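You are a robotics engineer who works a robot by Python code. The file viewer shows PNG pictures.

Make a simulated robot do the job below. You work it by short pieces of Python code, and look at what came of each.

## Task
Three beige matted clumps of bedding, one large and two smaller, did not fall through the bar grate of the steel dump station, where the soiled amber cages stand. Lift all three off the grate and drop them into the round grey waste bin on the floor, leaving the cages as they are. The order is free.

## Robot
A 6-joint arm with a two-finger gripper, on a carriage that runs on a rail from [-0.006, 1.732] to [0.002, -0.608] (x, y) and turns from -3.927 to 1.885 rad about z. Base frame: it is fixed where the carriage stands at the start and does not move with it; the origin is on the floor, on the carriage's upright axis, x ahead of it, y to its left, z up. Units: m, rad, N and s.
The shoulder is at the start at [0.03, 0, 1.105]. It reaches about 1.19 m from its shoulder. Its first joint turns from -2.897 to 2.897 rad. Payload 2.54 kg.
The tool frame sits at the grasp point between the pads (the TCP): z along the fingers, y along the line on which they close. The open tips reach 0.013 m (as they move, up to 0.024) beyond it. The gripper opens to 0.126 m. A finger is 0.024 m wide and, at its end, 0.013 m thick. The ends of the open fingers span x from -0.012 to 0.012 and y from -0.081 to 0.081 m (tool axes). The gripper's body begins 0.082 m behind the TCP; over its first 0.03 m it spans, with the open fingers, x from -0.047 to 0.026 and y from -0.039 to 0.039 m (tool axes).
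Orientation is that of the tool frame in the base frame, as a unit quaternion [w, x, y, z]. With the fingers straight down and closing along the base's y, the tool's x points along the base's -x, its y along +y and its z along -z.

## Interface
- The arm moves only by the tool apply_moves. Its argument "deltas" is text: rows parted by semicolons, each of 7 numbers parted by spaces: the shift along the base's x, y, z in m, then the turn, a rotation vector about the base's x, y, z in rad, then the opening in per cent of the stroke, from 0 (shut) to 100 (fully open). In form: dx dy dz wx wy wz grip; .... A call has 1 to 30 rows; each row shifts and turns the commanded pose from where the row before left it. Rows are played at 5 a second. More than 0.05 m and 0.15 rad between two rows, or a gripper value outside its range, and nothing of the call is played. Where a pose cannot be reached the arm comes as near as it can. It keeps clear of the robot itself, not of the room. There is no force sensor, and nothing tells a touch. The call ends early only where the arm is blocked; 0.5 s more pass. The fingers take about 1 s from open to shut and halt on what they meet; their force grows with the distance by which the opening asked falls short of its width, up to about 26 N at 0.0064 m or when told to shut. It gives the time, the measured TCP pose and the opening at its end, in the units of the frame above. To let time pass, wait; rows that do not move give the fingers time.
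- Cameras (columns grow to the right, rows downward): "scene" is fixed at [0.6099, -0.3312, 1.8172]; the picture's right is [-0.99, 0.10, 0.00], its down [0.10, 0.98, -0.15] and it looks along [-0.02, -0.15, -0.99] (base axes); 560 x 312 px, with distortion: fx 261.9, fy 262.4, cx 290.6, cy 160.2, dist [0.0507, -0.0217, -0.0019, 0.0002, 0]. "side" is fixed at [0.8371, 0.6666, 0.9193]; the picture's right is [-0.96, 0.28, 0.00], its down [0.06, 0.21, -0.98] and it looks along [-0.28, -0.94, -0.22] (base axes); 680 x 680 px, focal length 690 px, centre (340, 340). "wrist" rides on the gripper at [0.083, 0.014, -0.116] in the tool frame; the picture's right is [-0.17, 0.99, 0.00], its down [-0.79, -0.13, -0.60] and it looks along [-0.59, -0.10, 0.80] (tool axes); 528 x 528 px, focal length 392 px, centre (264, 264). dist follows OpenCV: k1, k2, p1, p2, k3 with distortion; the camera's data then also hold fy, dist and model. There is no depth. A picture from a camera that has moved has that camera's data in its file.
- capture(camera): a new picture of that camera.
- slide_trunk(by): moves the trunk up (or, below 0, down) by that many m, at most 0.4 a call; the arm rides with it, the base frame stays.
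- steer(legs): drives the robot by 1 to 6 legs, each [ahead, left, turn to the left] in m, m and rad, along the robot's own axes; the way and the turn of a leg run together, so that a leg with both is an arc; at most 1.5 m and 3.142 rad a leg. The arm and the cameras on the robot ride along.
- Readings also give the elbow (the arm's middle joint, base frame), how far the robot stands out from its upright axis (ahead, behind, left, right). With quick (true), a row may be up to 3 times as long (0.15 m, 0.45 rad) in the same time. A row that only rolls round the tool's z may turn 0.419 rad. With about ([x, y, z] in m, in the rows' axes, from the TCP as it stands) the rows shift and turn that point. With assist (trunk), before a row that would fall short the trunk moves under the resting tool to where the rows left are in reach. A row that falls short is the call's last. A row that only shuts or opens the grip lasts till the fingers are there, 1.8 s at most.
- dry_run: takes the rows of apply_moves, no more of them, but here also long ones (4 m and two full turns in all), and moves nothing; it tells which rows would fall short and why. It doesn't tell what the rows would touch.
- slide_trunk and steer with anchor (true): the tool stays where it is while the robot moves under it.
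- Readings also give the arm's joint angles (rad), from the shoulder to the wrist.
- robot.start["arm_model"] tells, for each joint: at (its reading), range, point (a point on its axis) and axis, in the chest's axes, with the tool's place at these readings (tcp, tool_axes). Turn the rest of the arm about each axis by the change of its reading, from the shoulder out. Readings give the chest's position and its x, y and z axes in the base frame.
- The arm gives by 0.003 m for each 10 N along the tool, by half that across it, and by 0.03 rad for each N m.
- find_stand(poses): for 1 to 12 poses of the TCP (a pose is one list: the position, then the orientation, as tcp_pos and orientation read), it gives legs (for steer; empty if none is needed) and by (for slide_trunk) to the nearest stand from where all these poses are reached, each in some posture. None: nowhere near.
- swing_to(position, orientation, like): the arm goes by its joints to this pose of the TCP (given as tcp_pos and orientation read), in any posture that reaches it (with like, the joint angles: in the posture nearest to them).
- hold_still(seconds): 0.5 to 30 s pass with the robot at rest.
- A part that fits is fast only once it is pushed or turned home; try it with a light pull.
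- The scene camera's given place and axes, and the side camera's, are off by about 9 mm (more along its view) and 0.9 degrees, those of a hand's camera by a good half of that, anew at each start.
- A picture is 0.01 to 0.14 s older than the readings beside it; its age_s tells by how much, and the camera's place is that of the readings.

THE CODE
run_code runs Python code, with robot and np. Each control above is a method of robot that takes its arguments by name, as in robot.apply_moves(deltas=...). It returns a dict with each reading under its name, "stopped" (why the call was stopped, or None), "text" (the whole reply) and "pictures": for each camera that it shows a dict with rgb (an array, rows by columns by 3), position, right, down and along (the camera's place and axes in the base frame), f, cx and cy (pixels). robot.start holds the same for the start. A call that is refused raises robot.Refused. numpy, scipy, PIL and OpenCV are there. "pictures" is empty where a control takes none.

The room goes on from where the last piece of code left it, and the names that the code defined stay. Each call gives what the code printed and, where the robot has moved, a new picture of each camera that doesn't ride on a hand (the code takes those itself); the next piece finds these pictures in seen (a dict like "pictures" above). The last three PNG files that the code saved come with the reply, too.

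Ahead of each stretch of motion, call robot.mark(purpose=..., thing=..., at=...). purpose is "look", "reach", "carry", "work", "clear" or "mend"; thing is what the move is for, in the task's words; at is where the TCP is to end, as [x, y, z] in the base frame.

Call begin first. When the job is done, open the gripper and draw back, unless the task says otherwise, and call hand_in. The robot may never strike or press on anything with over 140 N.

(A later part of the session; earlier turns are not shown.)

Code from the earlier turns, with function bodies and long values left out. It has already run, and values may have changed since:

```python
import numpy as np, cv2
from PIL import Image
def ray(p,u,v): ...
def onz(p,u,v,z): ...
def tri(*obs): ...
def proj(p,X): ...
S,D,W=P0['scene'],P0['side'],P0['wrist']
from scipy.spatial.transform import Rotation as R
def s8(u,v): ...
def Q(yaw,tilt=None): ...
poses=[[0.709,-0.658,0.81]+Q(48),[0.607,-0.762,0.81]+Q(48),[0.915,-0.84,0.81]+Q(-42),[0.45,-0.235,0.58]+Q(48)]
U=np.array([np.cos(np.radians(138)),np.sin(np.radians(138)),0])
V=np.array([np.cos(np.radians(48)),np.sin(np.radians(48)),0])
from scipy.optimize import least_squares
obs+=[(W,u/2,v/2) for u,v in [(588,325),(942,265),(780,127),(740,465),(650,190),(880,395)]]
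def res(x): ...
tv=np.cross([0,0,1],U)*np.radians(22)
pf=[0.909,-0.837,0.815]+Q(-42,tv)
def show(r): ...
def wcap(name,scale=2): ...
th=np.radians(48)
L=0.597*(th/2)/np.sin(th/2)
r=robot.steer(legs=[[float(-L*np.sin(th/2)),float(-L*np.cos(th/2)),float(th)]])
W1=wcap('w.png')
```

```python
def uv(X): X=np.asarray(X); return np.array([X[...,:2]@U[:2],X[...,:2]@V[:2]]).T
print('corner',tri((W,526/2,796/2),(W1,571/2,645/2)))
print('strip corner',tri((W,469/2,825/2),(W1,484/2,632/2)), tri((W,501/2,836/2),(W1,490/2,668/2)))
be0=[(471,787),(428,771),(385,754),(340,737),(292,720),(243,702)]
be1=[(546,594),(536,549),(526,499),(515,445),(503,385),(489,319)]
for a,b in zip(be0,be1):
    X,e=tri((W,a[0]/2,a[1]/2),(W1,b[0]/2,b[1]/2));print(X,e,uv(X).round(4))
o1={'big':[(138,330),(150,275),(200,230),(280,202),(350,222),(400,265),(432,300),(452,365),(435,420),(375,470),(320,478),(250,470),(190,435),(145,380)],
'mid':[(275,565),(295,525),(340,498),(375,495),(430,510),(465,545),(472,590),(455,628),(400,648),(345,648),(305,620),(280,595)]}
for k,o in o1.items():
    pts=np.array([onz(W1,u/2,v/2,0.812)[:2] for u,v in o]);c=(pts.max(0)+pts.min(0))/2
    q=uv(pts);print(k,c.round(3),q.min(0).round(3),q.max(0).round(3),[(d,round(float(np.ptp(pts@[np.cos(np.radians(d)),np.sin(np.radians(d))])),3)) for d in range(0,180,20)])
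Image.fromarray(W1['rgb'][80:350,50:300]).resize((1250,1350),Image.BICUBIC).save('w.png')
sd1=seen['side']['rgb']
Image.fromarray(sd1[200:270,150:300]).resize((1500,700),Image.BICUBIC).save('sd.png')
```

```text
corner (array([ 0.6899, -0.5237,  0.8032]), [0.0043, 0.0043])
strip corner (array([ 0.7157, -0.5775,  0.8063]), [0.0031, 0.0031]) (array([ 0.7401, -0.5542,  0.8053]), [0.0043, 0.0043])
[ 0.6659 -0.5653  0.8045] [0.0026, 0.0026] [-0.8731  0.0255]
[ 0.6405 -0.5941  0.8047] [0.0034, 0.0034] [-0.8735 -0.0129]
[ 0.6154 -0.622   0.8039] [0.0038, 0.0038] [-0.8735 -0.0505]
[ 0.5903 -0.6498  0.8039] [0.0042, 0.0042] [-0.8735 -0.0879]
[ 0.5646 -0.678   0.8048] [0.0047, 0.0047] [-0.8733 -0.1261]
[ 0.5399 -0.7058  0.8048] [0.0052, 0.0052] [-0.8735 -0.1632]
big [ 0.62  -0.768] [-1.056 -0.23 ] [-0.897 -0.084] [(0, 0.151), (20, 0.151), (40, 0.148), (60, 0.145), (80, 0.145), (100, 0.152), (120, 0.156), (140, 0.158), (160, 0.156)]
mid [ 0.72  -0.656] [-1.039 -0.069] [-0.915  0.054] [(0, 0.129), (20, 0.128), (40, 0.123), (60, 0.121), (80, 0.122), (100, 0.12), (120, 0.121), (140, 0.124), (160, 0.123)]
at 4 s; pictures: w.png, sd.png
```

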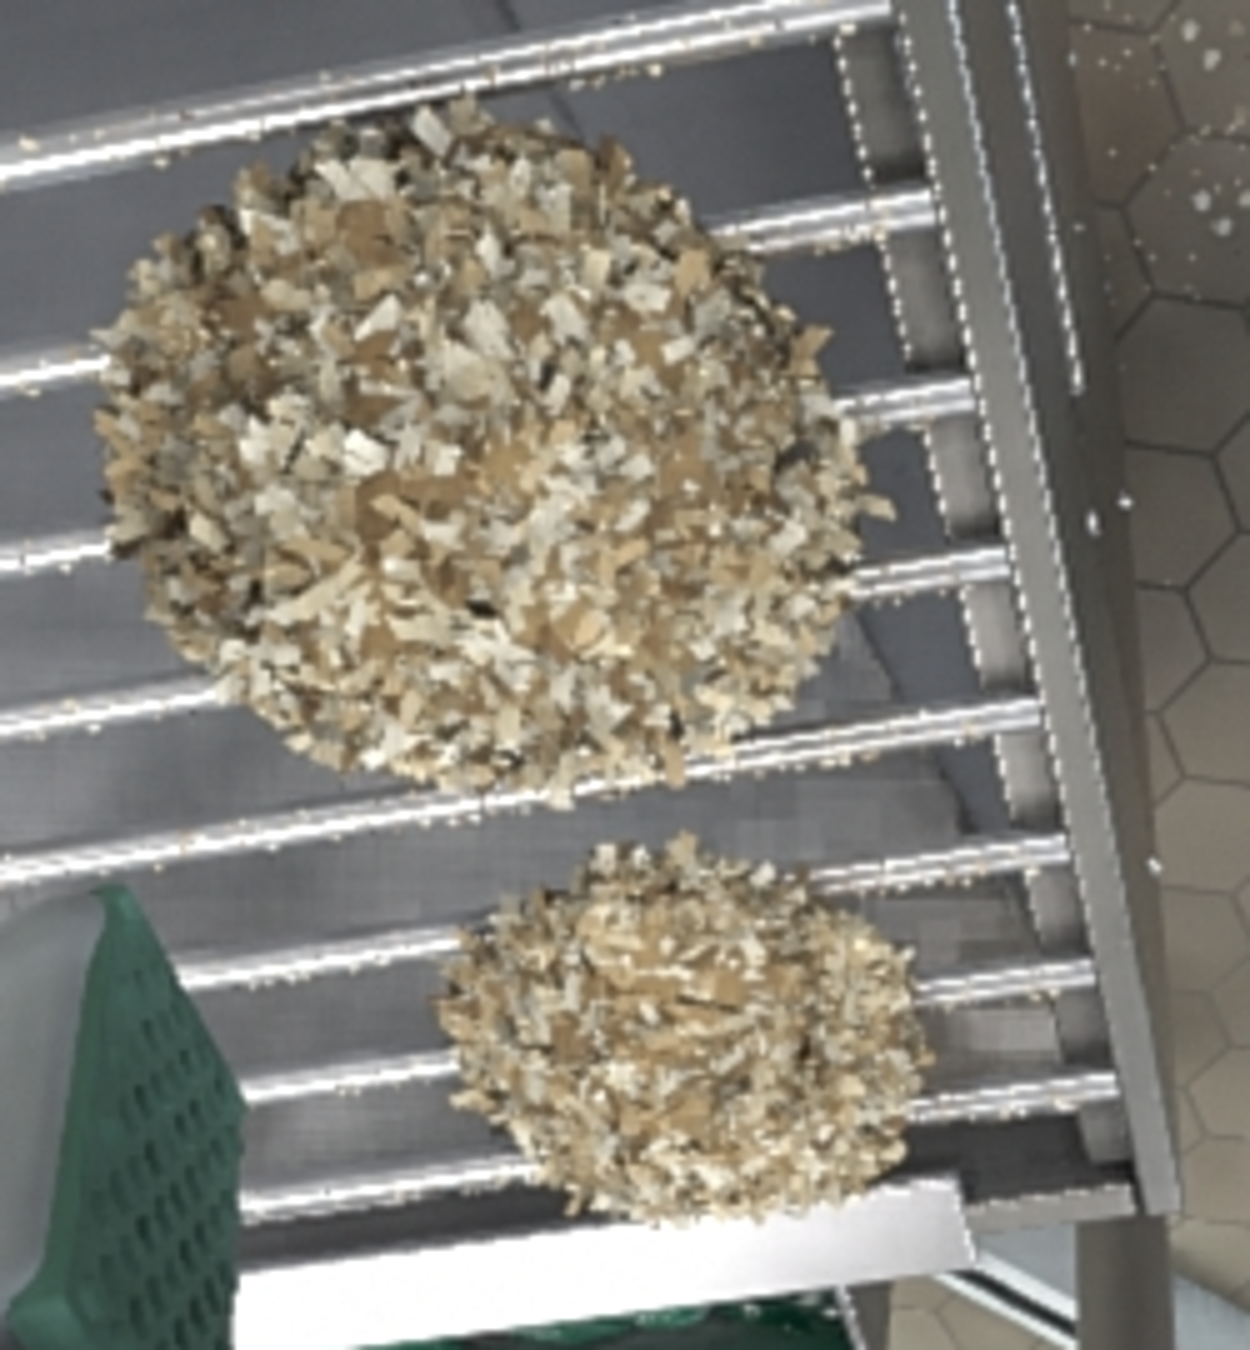

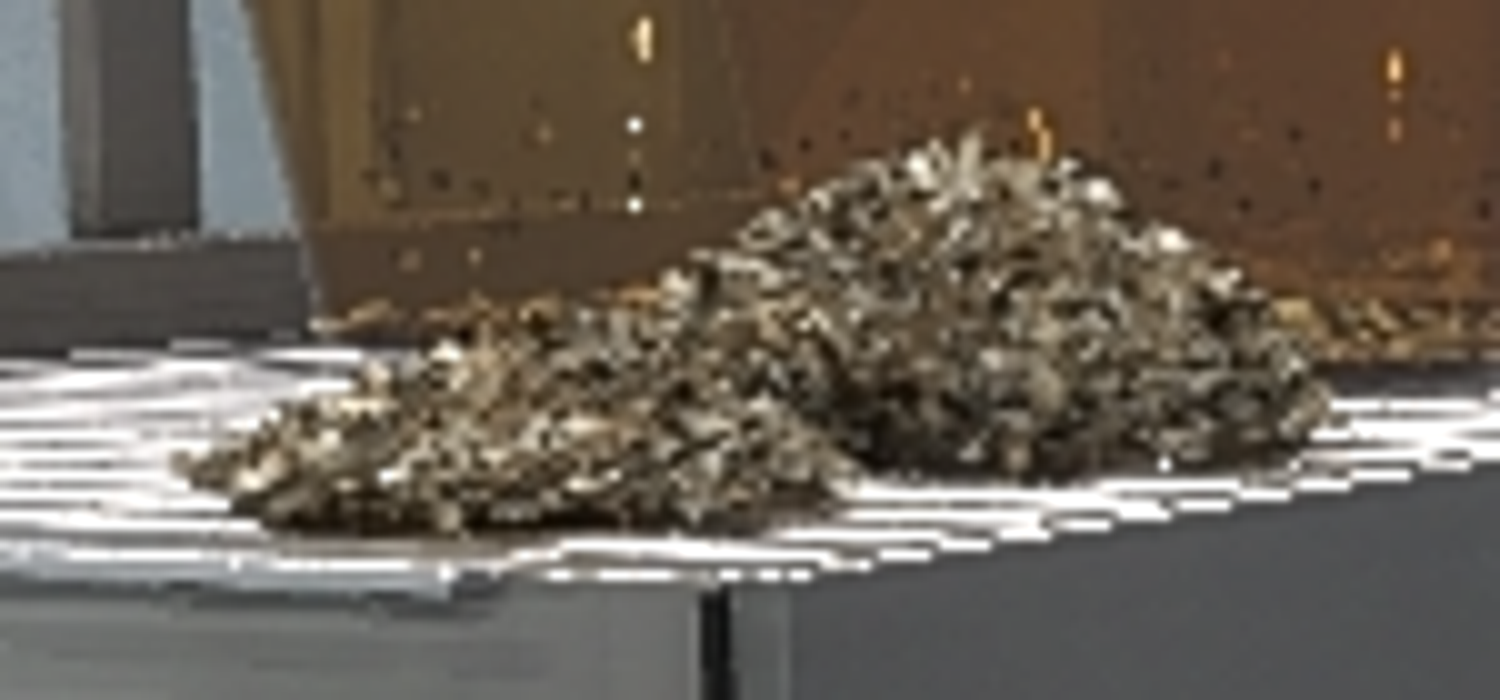

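```python
from scipy.spatial.transform import Slerp
from scipy.interpolate import PchipInterpolator
def rot(q): return R.from_quat([q[1],q[2],q[3],q[0]])
def RO(yaw,tilt=None): return rot(Q(yaw,tilt))
last=r
def plan(pts,R1=None,grip=100,step=0.04,rstep=0.11,rspan=(0,1),nmin=2,start=None,blend=0.05):
    st=start or last
    p0=np.array(st['tcp_pos']);R0=rot(st['orientation'])
    P=[p0]+[np.array(p,float) for p in pts]
    # polyline with rounded corners
    dense=[P[0]]
    for i in range(1,len(P)-1):
        a,b,c=P[i-1],P[i],P[i+1]
        la,lc=np.linalg.norm(b-a),np.linalg.norm(c-b)
        bl=blend[i-1] if hasattr(blend,'__len__') else blend
        ra=min(bl,la*(0.5 if i>1 else 0.8));rc=min(bl,lc*(0.5 if i<len(P)-2 else 0.8))
        s_=b+(a-b)/la*ra;e_=b+(c-b)/lc*rc
        for t in np.linspace(0,1,12): dense.append((1-t)**2*s_+2*t*(1-t)*b+t*t*e_)
    dense.append(P[-1]);dense=np.array(dense)
    sl=np.r_[0,np.cumsum(np.linalg.norm(np.diff(dense,axis=0),axis=1)+1e-9)];Ltot=sl[-1]
    rv=(R1*R0.inv()).as_rotvec() if R1 is not None else np.zeros(3)
    for n in range(nmin,31):
        wv=np.minimum(1,np.minimum(np.arange(1,n+1),np.arange(n,0,-1))/2.5)
        f=np.r_[0,np.cumsum(wv)/wv.sum()]
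        pos=np.array([np.interp(f*Ltot,sl,dense[:,k]) for k in range(3)]).T
        fr=np.clip((f-rspan[0])/(rspan[1]-rspan[0]),0,1)
        if np.linalg.norm(np.diff(pos,axis=0),axis=1).max()<=step and np.diff(fr).max()*np.linalg.norm(rv)<=rstep: break
    g=[grip(x) if callable(grip) else grip for x in f[1:]]
    return [list(pos[i+1]-pos[i])+list(rv*(fr[i+1]-fr[i]))+[g[i]] for i in range(n)]
def txt(rows): return '; '.join(' '.join(f'{x:.5f}' for x in row) for row in rows)
def go(rows,**k):
    global last
    last=robot.apply_moves(deltas=txt(rows),**k);show(last);return last
rows=plan([[0.712,-0.659,1.095]],RO(48))
print(robot.dry_run(deltas=txt(rows))['text'])
go(rows)
W2=wcap('w2.png')
last=robot.slide_trunk(by=-0.2);show(last)
W3=wcap('w3.png')
```

```text
every row is in reach
{'stopped': None, 'time_s': 5.7, 'tcp_pos': [0.7123, -0.659, 1.0945], 'orientation': [-0.001, -0.409, 0.913, 0.0], 'gripper_width': 0.1247, 'joint angles': [0.965, 0.508, 0.0, 1.983, 0.0, 1.573, -0.965], 'elbow': [0.2384, -0.599, 1.4931], 'robot x, y, heading': [0.0014, -0.597, 0.84], 'trunk travel left (down, up)': [-0.325, 0.165]}
{'stopped': None, 'time_s': 8.7, 'tcp_pos': [0.7116, -0.6592, 0.8948], 'orientation': [0.0, -0.409, 0.913, 0.0], 'gripper_width': 0.1247, 'joint angles': [0.965, 0.506, 0.0, 1.983, 0.0, 1.571, -0.965], 'elbow': [0.2398, -0.5987, 1.2954], 'robot x, y, heading': [0.0014, -0.597, 0.84], 'trunk travel left (down, up)': [-0.125, 0.365]}
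at 9 s; pictures: scene, side, w2.png, w3.png
```

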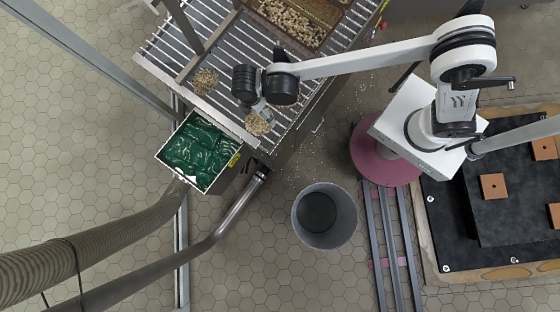

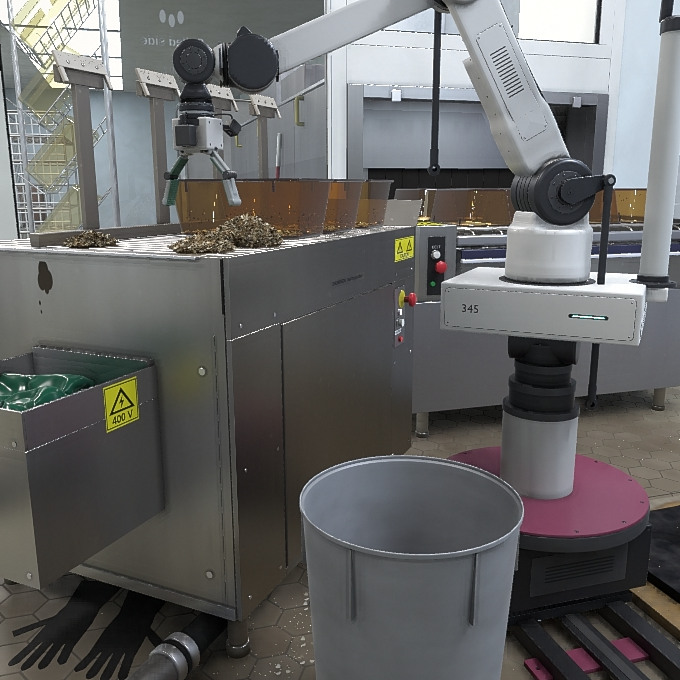

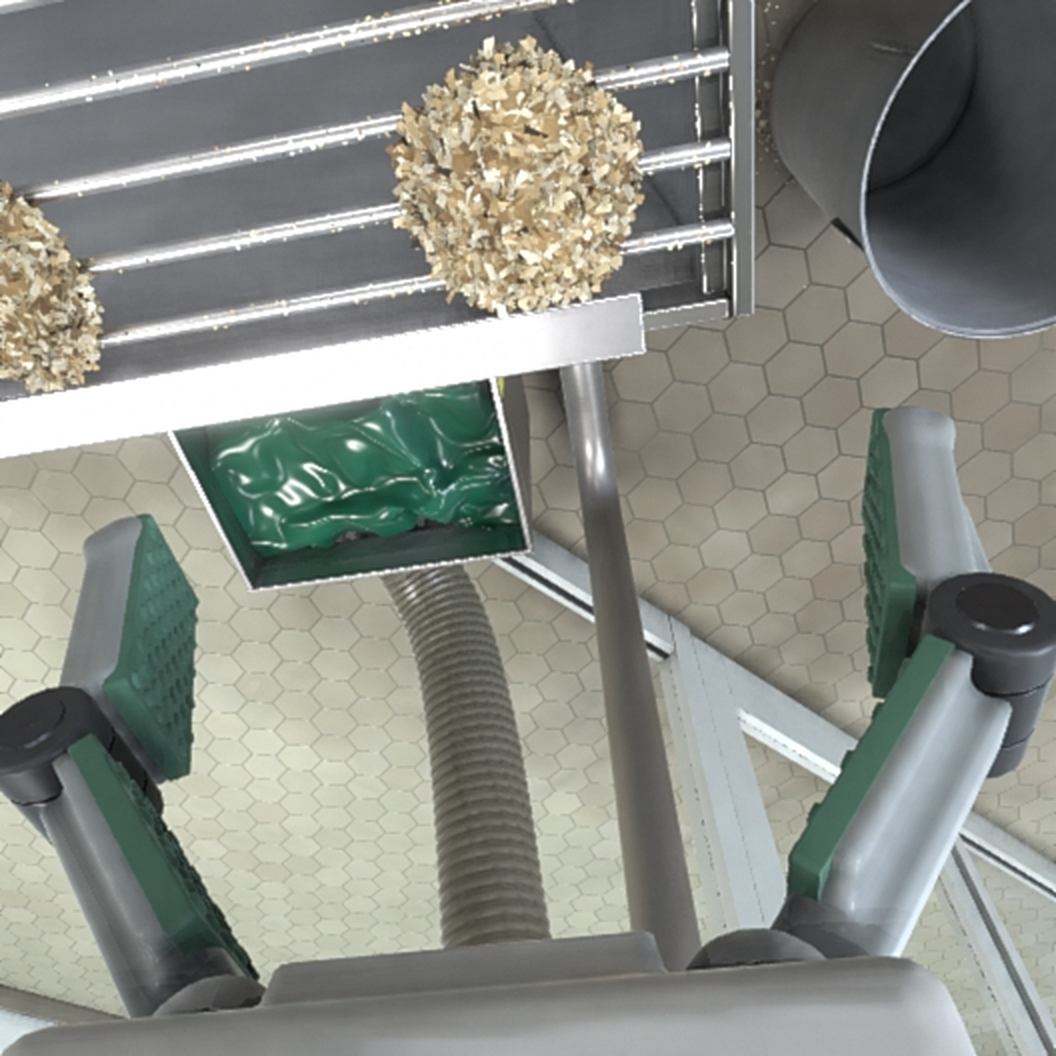

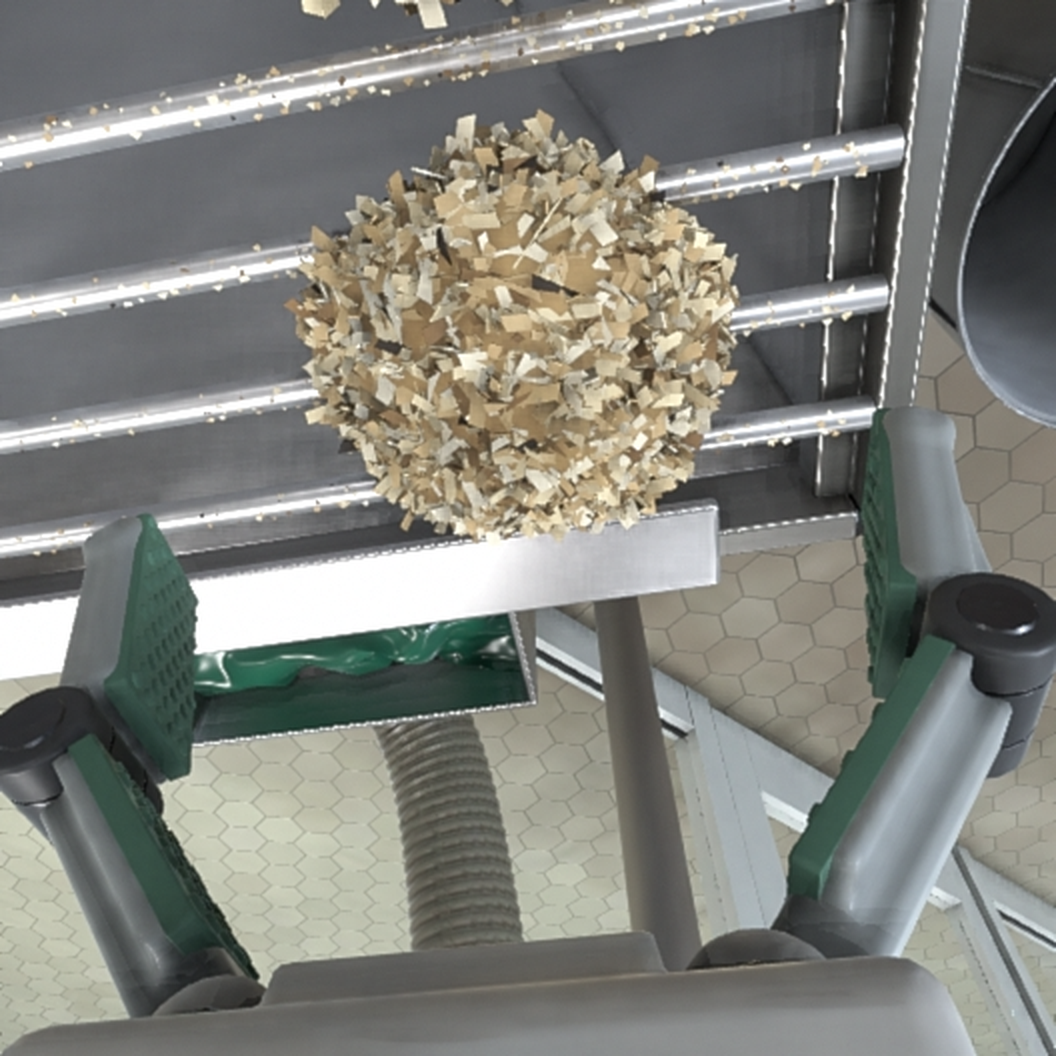

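```python
Ws=[W,W1,W2,W3]
pts={'A':{0:(469,825),1:(484,632),2:(640,294),3:(716,505)},
'B':{0:(501,836),1:(490,668),2:(644,351),3:(717,584)},
'C':{0:(526,796),1:(571,645),2:(754,314)},
'b1':{0:(471,787),1:(546,594),2:(733,229),3:(876,411)},
'b2':{0:(428,771),1:(536,549),2:(731,149),3:(888,293)},
'b3':{0:(385,754),1:(526,499),2:(729,59),3:(904,145)},
'g1':{0:(657,797),1:(452,716),2:(530,551),3:(536,703)},
'g2':{0:(531,896),1:(210,746),2:(250,589)}}
def corr(p,x):
    M=np.array([p['right'],p['down'],p['along']]).T
    M2=M@R.from_rotvec(x[3:6]).as_matrix()
    q=dict(p);q['position']=np.array(p['position'])+M@x[:3];q['right'],q['down'],q['along']=M2.T
    return q
Rt=rot(last['orientation']).as_matrix();tp=np.array(last['tcp_pos'])
for y in(-0.0624,0.0624):
    for x in(0.012,-0.012): print(x,y,2*proj(W3,tp+Rt@[x,y,0.013]))
names=list(pts)
X0=np.array([tri(*[(Ws[i],u/2,v/2) for i,(u,v) in pts[n].items()])[0] for n in names])
def res(x):
    cs=[corr(p,x) for p in Ws];X=x[6:].reshape(-1,3);o=[]
    for n,Xi in zip(names,X):
        for i,(u,v) in pts[n].items(): o+=list((proj(cs[i],Xi)-[u/2,v/2])/0.7)
    return np.r_[o,x[:3]/0.003,x[3:6]/0.006]
f=least_squares(res,np.r_[np.zeros(6),X0.ravel()]);cal=f.x[:6]
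print(cal.round(4),np.sqrt(np.mean(f.fun**2)),np.abs(f.fun).max())
print(np.sqrt(np.diag(np.linalg.inv(f.jac.T@f.jac)))[:12].round(4))
for n,Xi,Xo in zip(names,f.x[6:].reshape(-1,3),X0): print(n,Xi.round(4),uv(Xi).round(4),Xo)
C3=corr(W3,cal)
for y in(-0.0624,0.0624):
    for x in(0.012,-0.012): print(x,y,2*proj(C3,tp+Rt@[x,y,0.013]))
im=W3['rgb']
Image.fromarray(np.hstack([im[230:420,0:130],im[180:370,398:528]])).resize((1560,1140),Image.BICUBIC).save('f.png')
Image.fromarray(seen['side']['rgb'][100:270,140:300]).resize((1280,1360),Image.BICUBIC).save('sd.png')
```

```text
0.012 -0.0624 [198.78836857 468.34458788]
-0.012 -0.0624 [245.53045937 562.3882921 ]
0.012 0.0624 [855.61982761 368.92865991]
-0.012 0.0624 [846.11050704 479.6053577 ]
[-0.0017 -0.0036 -0.003   0.006   0.0237  0.0041] 1.1662110708445101 3.95367606391924
[0.0016 0.0021 0.0025 0.0012 0.0016 0.0019 0.0011 0.0014 0.0032 0.0011
 0.0014 0.0032]
A [ 0.7171 -0.5662  0.7942] [-0.9118  0.059 ] [ 0.7222 -0.5749  0.8035]
B [ 0.7397 -0.542   0.7961] [-0.9123  0.0922] [ 0.7446 -0.5514  0.8044]
C [ 0.6859 -0.5114  0.7959] [-0.8519  0.0789] [ 0.6942 -0.5208  0.8014]
b1 [ 0.6615 -0.5545  0.7963] [-0.8626  0.0306] [ 0.6694 -0.5625  0.8036]
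b2 [ 0.6366 -0.5835  0.7964] [-0.8635 -0.0076] [ 0.6447 -0.5907  0.8033]
b3 [ 0.611  -0.6122  0.7957] [-0.8637 -0.0461] [ 0.6197 -0.6184  0.802 ]
g1 [ 1.0147 -0.3921  0.5828] [-1.0164  0.3876] [ 1.0202 -0.4087  0.5953]
g2 [ 1.2432 -0.5879  0.5733] [-1.3172  0.395 ] [ 1.2419 -0.6053  0.5928]
0.012 -0.0624 [191.80023747 493.39957962]
-0.012 -0.0624 [237.49118998 584.85260754]
0.012 0.0624 [835.71435386 396.82926729]
-0.012 0.0624 [827.01985629 502.24141009]
at 9 s; pictures: f.png, sd.png
```

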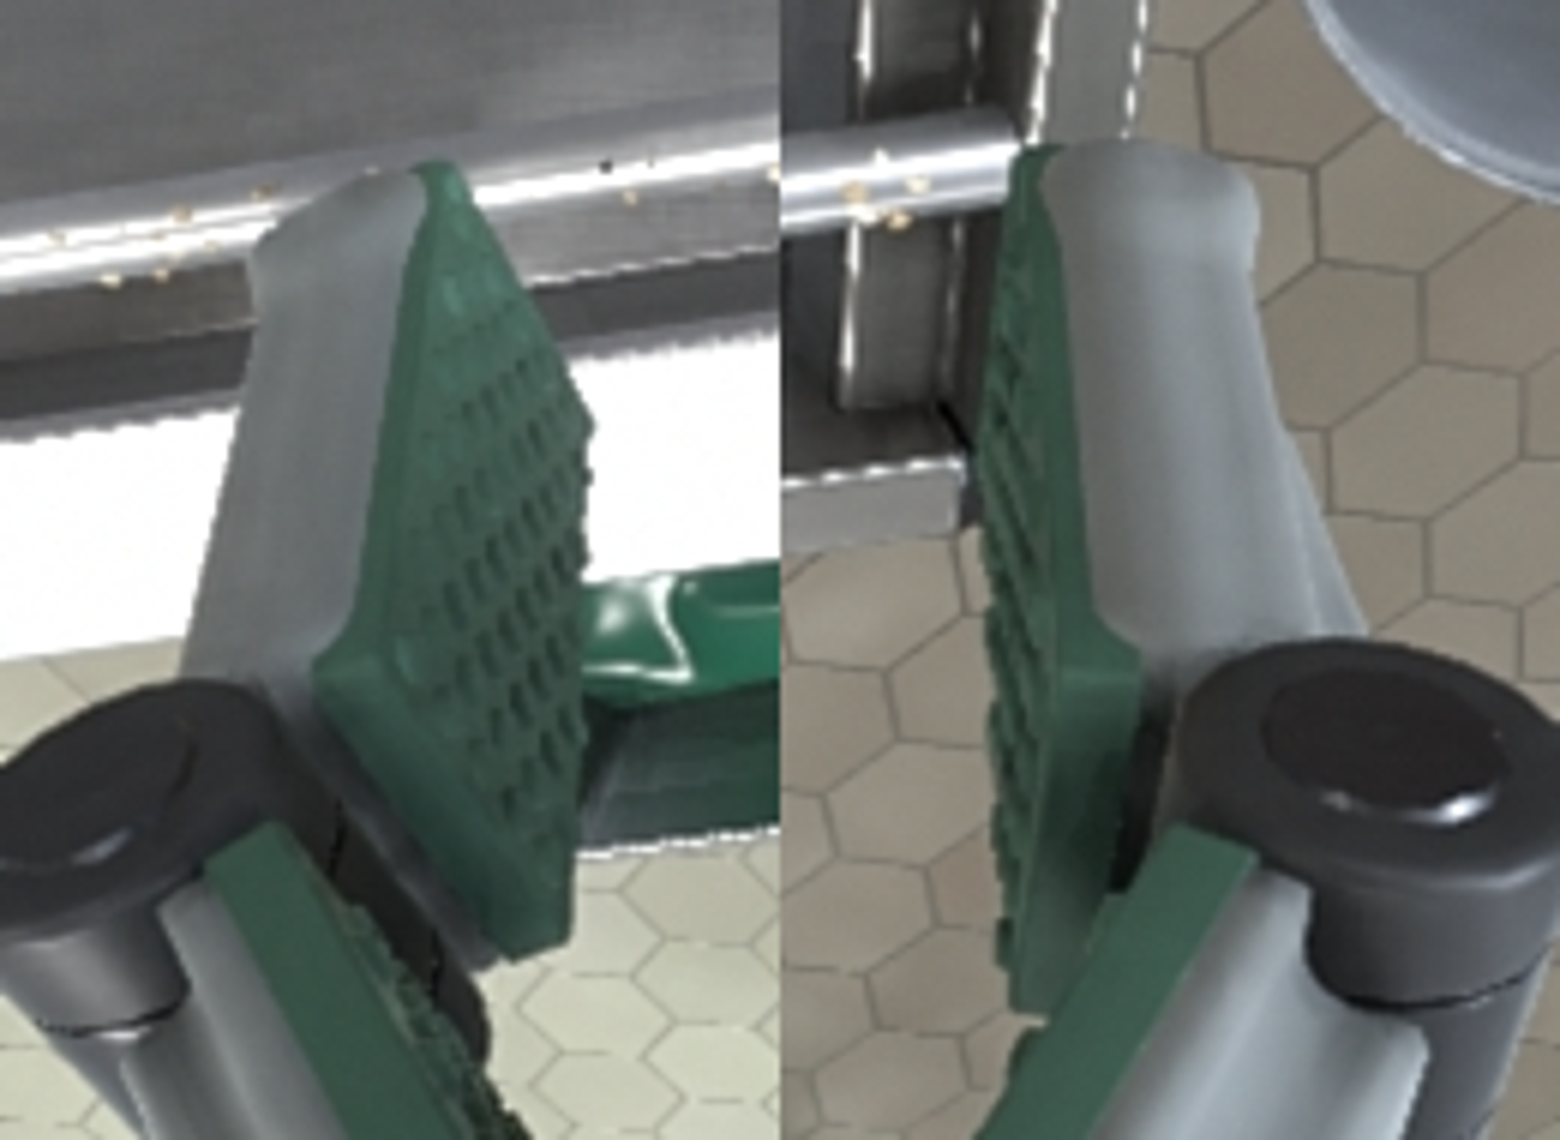

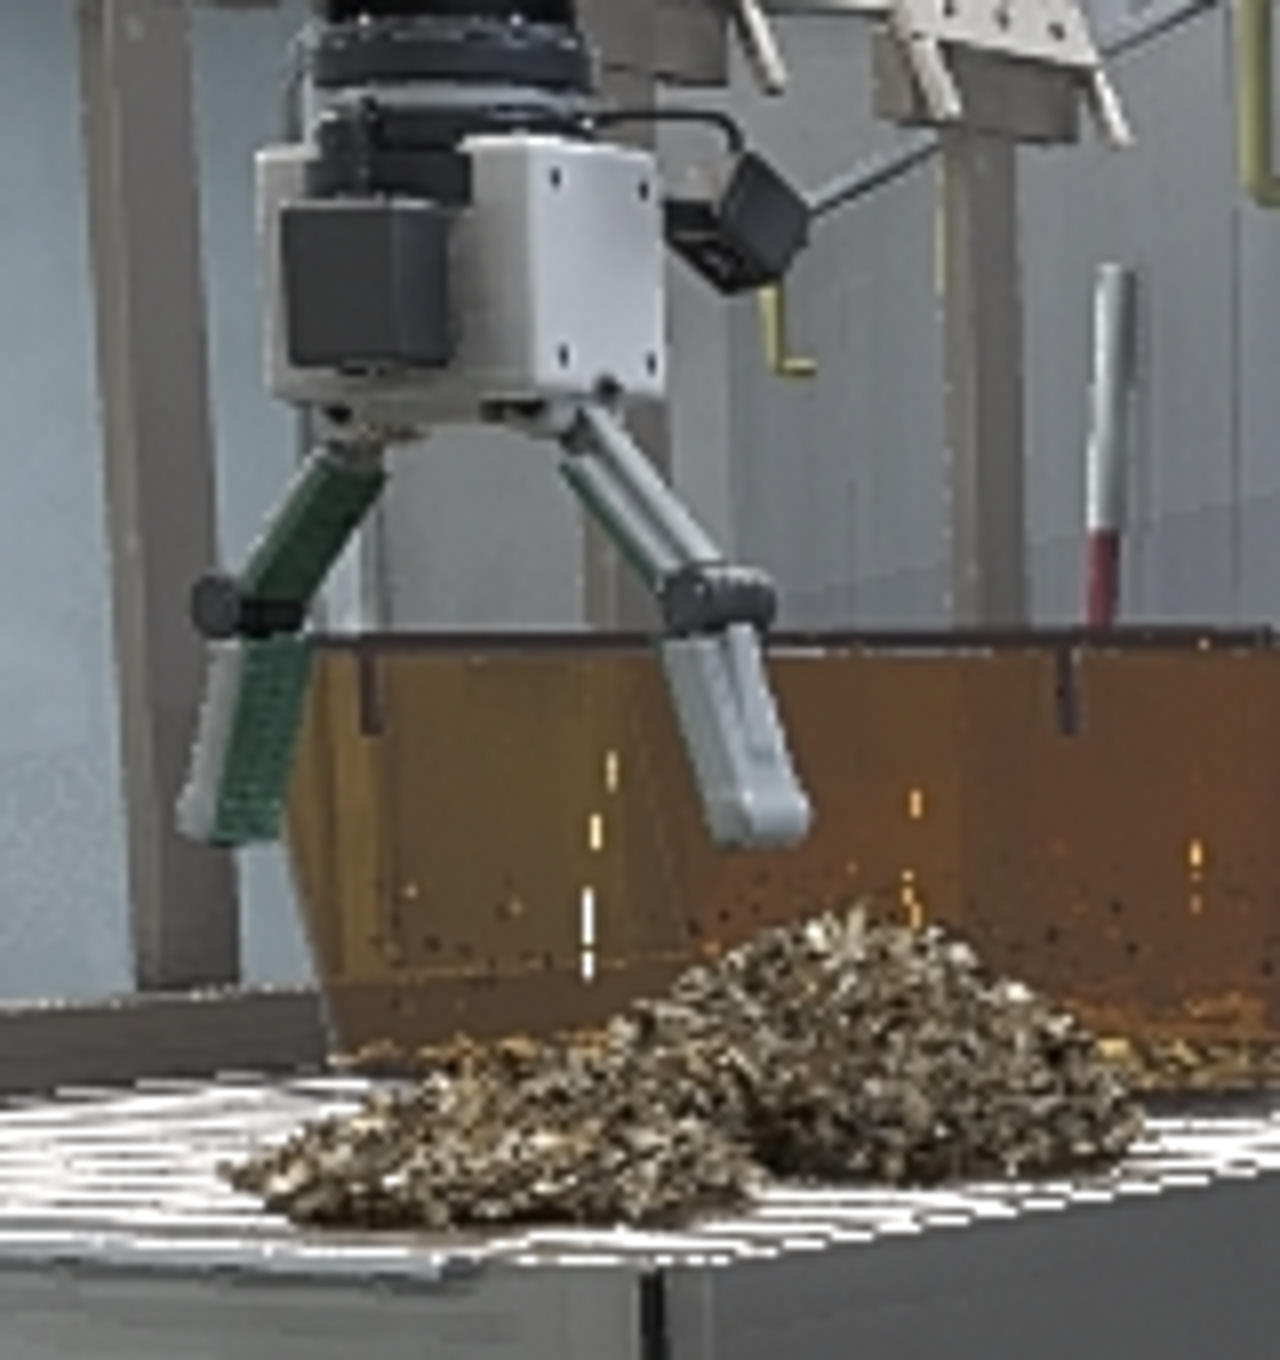

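```python
tips=[((1,-1),(75,257.5)),((-1,-1),(98.7,300)),((1,1),(437.2,205.3)),((-1,1),(430.5,255))]
def res(x):
    cs=[corr(p,x) for p in Ws];X=x[9:].reshape(-1,3);o=[]
    for n,Xi in zip(names,X):
        for i,(u,v) in pts[n].items(): o+=list((proj(cs[i],Xi)-[u/2,v/2])/0.8)
    for (sx,sy),q in tips: o+=list((proj(cs[3],tp+Rt@[sx*x[6],sy*x[7],x[8]])-q)/1.5)
    return np.r_[o,x[:3]/0.004,x[3:6]/0.01,(x[6]-0.0115)/0.001,(x[7]-0.068)/0.002,(x[8]-0.012)/0.0015]
f=least_squares(res,np.r_[np.zeros(6),0.0115,0.068,0.012,X0.ravel()],loss='soft_l1');cal=f.x[:6]
print(f.x[:9].round(4),np.sqrt(np.mean(f.fun**2)),np.abs(f.fun).max())
print(np.sqrt(np.diag(np.linalg.inv(f.jac.T@f.jac)))[:12].round(4))
for n,Xi,Xo in zip(names,f.x[9:].reshape(-1,3),X0): print(n,Xi.round(4),uv(Xi).round(4),Xo)
C=[corr(p,cal) for p in Ws]
o3=[(292,305),(312,235),(355,200),(395,175),(460,120),(540,112),(600,145),(655,160),(735,255),(738,300),(735,378),(690,475),(640,525),(560,538),(470,538),(405,525),(375,470),(310,415)]
o2=[(392,160),(402,105),(450,70),(490,40),(530,38),(595,70),(638,125),(644,180),(640,205),(620,270),(585,305),(500,315),(450,300),(425,260),(398,225)]
for Cc,o in((C[3],o3),(C[2],o2),(C[1],o1['mid']),(C[1],o1['big'])):
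    p=np.array([onz(Cc,u/2,v/2,0.812)[:2] for u,v in o]);q=uv(p);print(((p.max(0)+p.min(0))/2).round(4),q.min(0).round(4),q.max(0).round(4),((q.max(0)+q.min(0))/2).round(4),np.ptp(q,axis=0).round(3))
print('tcp',uv(tp))
# side camera: relative height, tips vs grate
D1=seen['side']
for nm,X,(u,v) in[('tipL',tp+Rt@[-0.012,-0.068,0.012],(215,843)),('tipR',tp+Rt@[-0.012,0.068,0.012],(725,845)),('B',f.x[12:15],(440,1262)),('C',f.x[15:18],(660,1262))]:
    print(nm,proj(D1,X).round(1),(140+u/8,100+v/8))
```

```text
[-0.001  -0.0057  0.0011  0.0068  0.0247  0.0042  0.0111  0.0679  0.0116] 0.9393320346379574 3.4309729239421927
[0.0005 0.001  0.0025 0.0019 0.0021 0.0024 0.0004 0.0011 0.0015 0.001
 0.0012 0.0027]
A [ 0.7169 -0.5652  0.7899] [-0.9109  0.0596] [ 0.7222 -0.5749  0.8035]
B [ 0.7393 -0.5409  0.7912] [-0.9113  0.0927] [ 0.7446 -0.5514  0.8044]
C [ 0.6855 -0.5102  0.7914] [-0.8508  0.0795] [ 0.6942 -0.5208  0.8014]
b1 [ 0.6613 -0.5533  0.7917] [-0.8616  0.0313] [ 0.6694 -0.5625  0.8036]
b2 [ 0.6363 -0.5823  0.7918] [-0.8625 -0.0069] [ 0.6447 -0.5907  0.8033]
b3 [ 0.6107 -0.611   0.7911] [-0.8627 -0.0454] [ 0.6197 -0.6184  0.802 ]
g1 [ 1.0147 -0.3899  0.5776] [-1.015   0.3892] [ 1.0202 -0.4087  0.5953]
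g2 [ 1.2447 -0.5874  0.5675] [-1.318   0.3963] [ 1.2419 -0.6053  0.5928]
[ 0.7131 -0.6546] [-1.0271 -0.0718] [-0.9092  0.048 ] [-0.9681 -0.0119] [0.118 0.12 ]
[ 0.7153 -0.6536] [-1.028  -0.0704] [-0.9085  0.0521] [-0.9682 -0.0091] [0.12  0.123]
[ 0.7021 -0.654 ] [-1.0218 -0.0782] [-0.9023  0.0421] [-0.962 -0.018] [0.12 0.12]
[ 0.606  -0.7643] [-1.0404 -0.2351] [-0.8861 -0.0928] [-0.9632 -0.164 ] [0.154 0.142]
tcp [-0.96991275 -0.01372773]
tipL [170.1 204.1] (166.875, 205.375)
tipR [230.6 205. ] (230.625, 205.625)
B [196.3 260.7] (195.0, 257.75)
C [230.1 261.5] (222.5, 257.75)
at 9 s; pictures: none, as the robot has not moved
```

```python
robot.mark(purpose='reach',thing='the nearer small clump of bedding',at=[0.7115,-0.657,0.819])
go(plan([[0.7115,-0.657,0.819]],RO(48),step=0.025))
W4=wcap('w.png')
def side_crop(name,box=(150,290,140,310),k=8):
    p=robot.capture(camera='side')['pictures']['side'];im=p['rgb'][box[0]:box[1],box[2]:box[3]]
    Image.fromarray(im).resize((im.shape[1]*k,im.shape[0]*k),Image.BICUBIC).save(name);return p
D4=side_crop('sd.png')
```

```text
{'stopped': None, 'time_s': 10.2, 'tcp_pos': [0.7111, -0.6576, 0.8198], 'orientation': [0.0, -0.404, 0.915, 0.001], 'gripper_width': 0.1244, 'joint angles': [0.963, 0.585, 0.0, 2.142, 0.0, 1.571, -0.955], 'elbow': [0.268, -0.6019, 1.2807], 'robot x, y, heading': [0.0014, -0.597, 0.84], 'trunk travel left (down, up)': [-0.125, 0.365]}
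at 10 s; pictures: scene, side, w.png, sd.png
```

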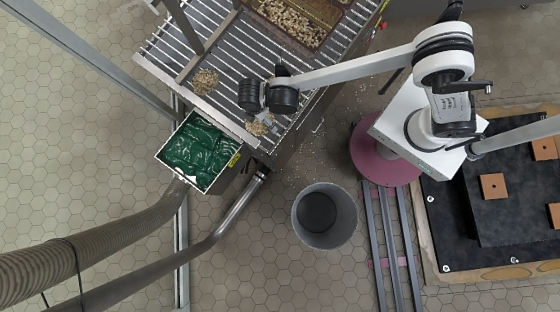

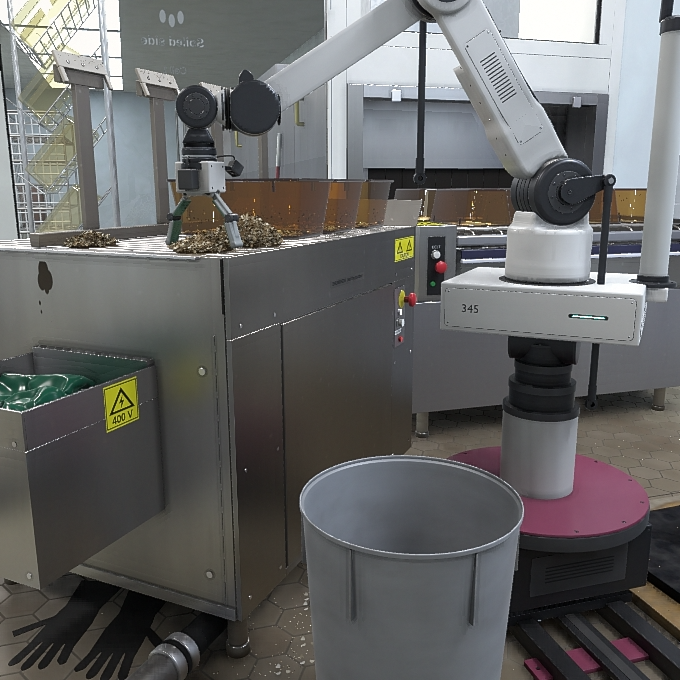

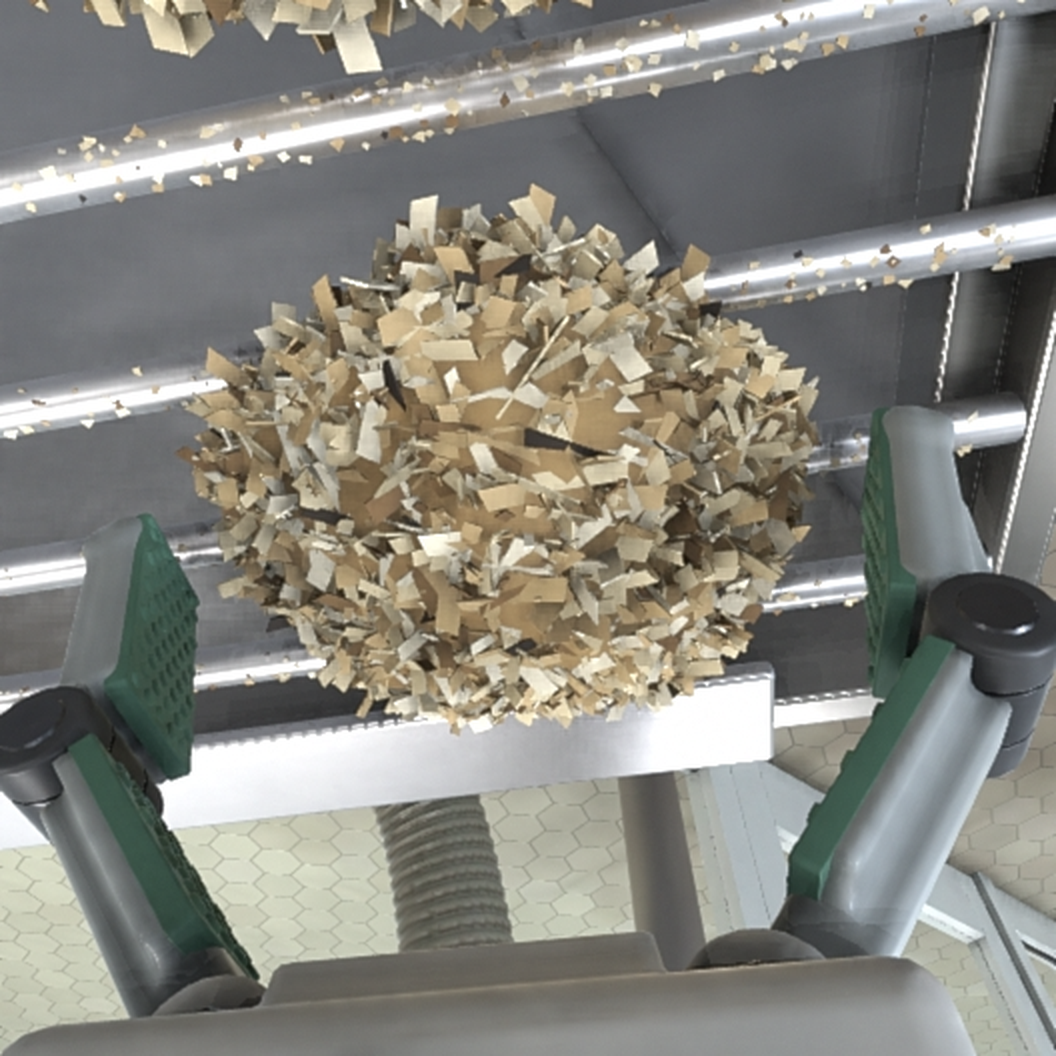

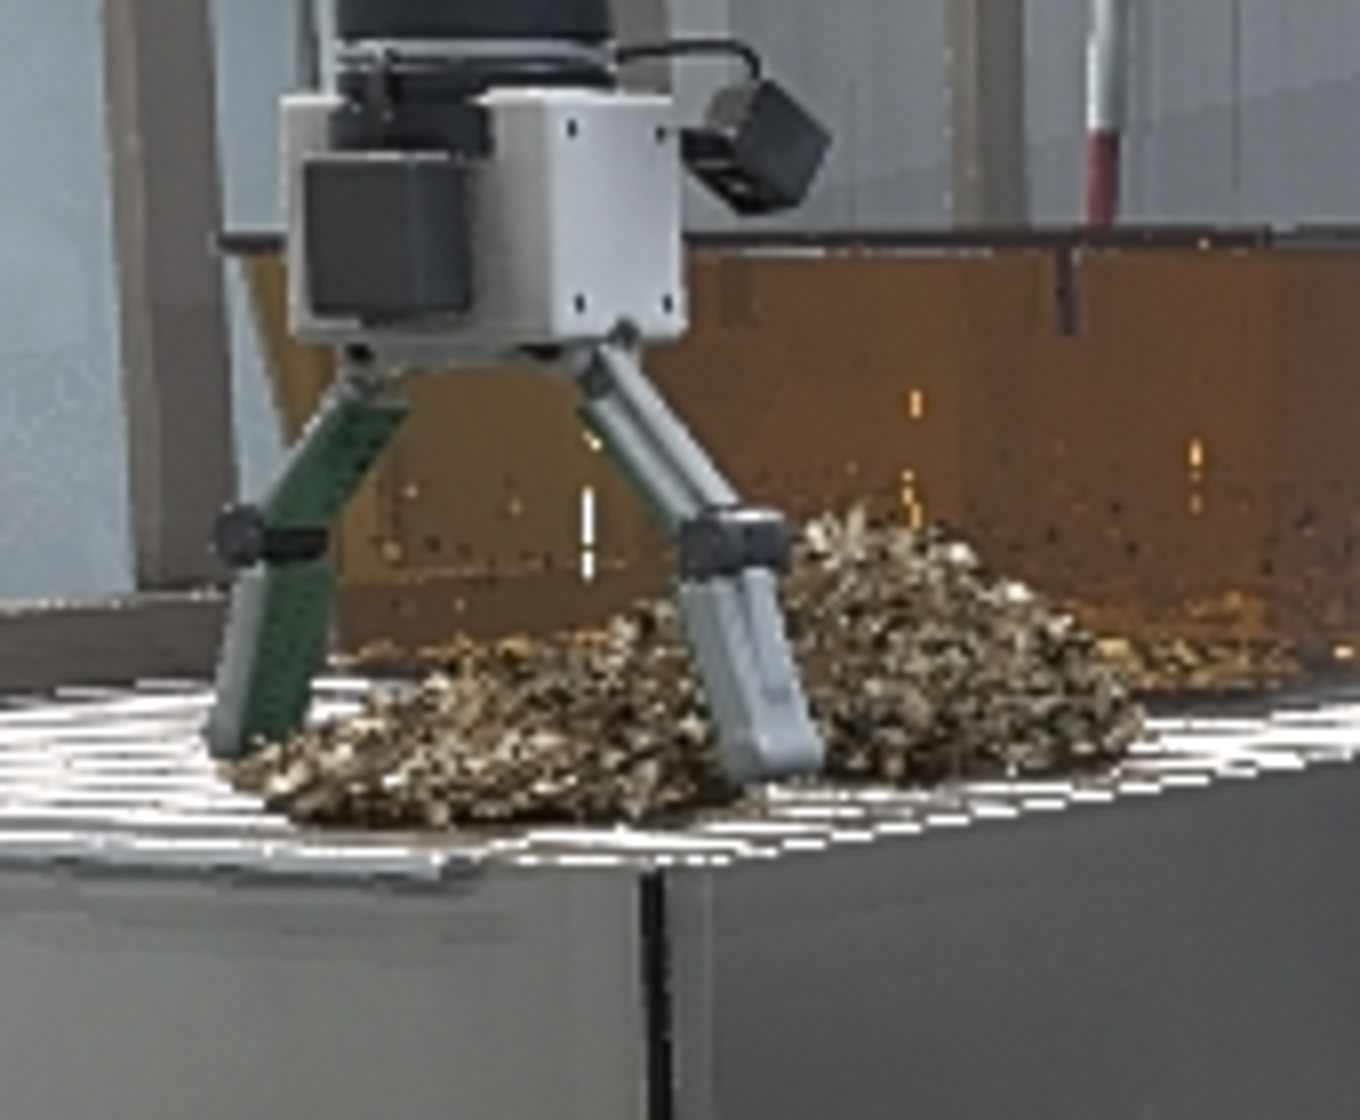

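```python
go([[0,0,0,0,0,0,0]])
W5=wcap('w.png');D5=side_crop('sd.png')
```

```text
{'stopped': None, 'time_s': 15.3, 'tcp_pos': [0.7105, -0.6589, 0.8223], 'orientation': [0.0, -0.404, 0.915, 0.001], 'gripper_width': 0.0037, 'joint angles': [0.963, 0.581, 0.0, 2.135, 0.0, 1.571, -0.955], 'elbow': [0.2657, -0.6029, 1.281], 'robot x, y, heading': [0.0014, -0.597, 0.84], 'trunk travel left (down, up)': [-0.125, 0.365]}
at 15 s; pictures: scene, side, w.png, sd.png
```

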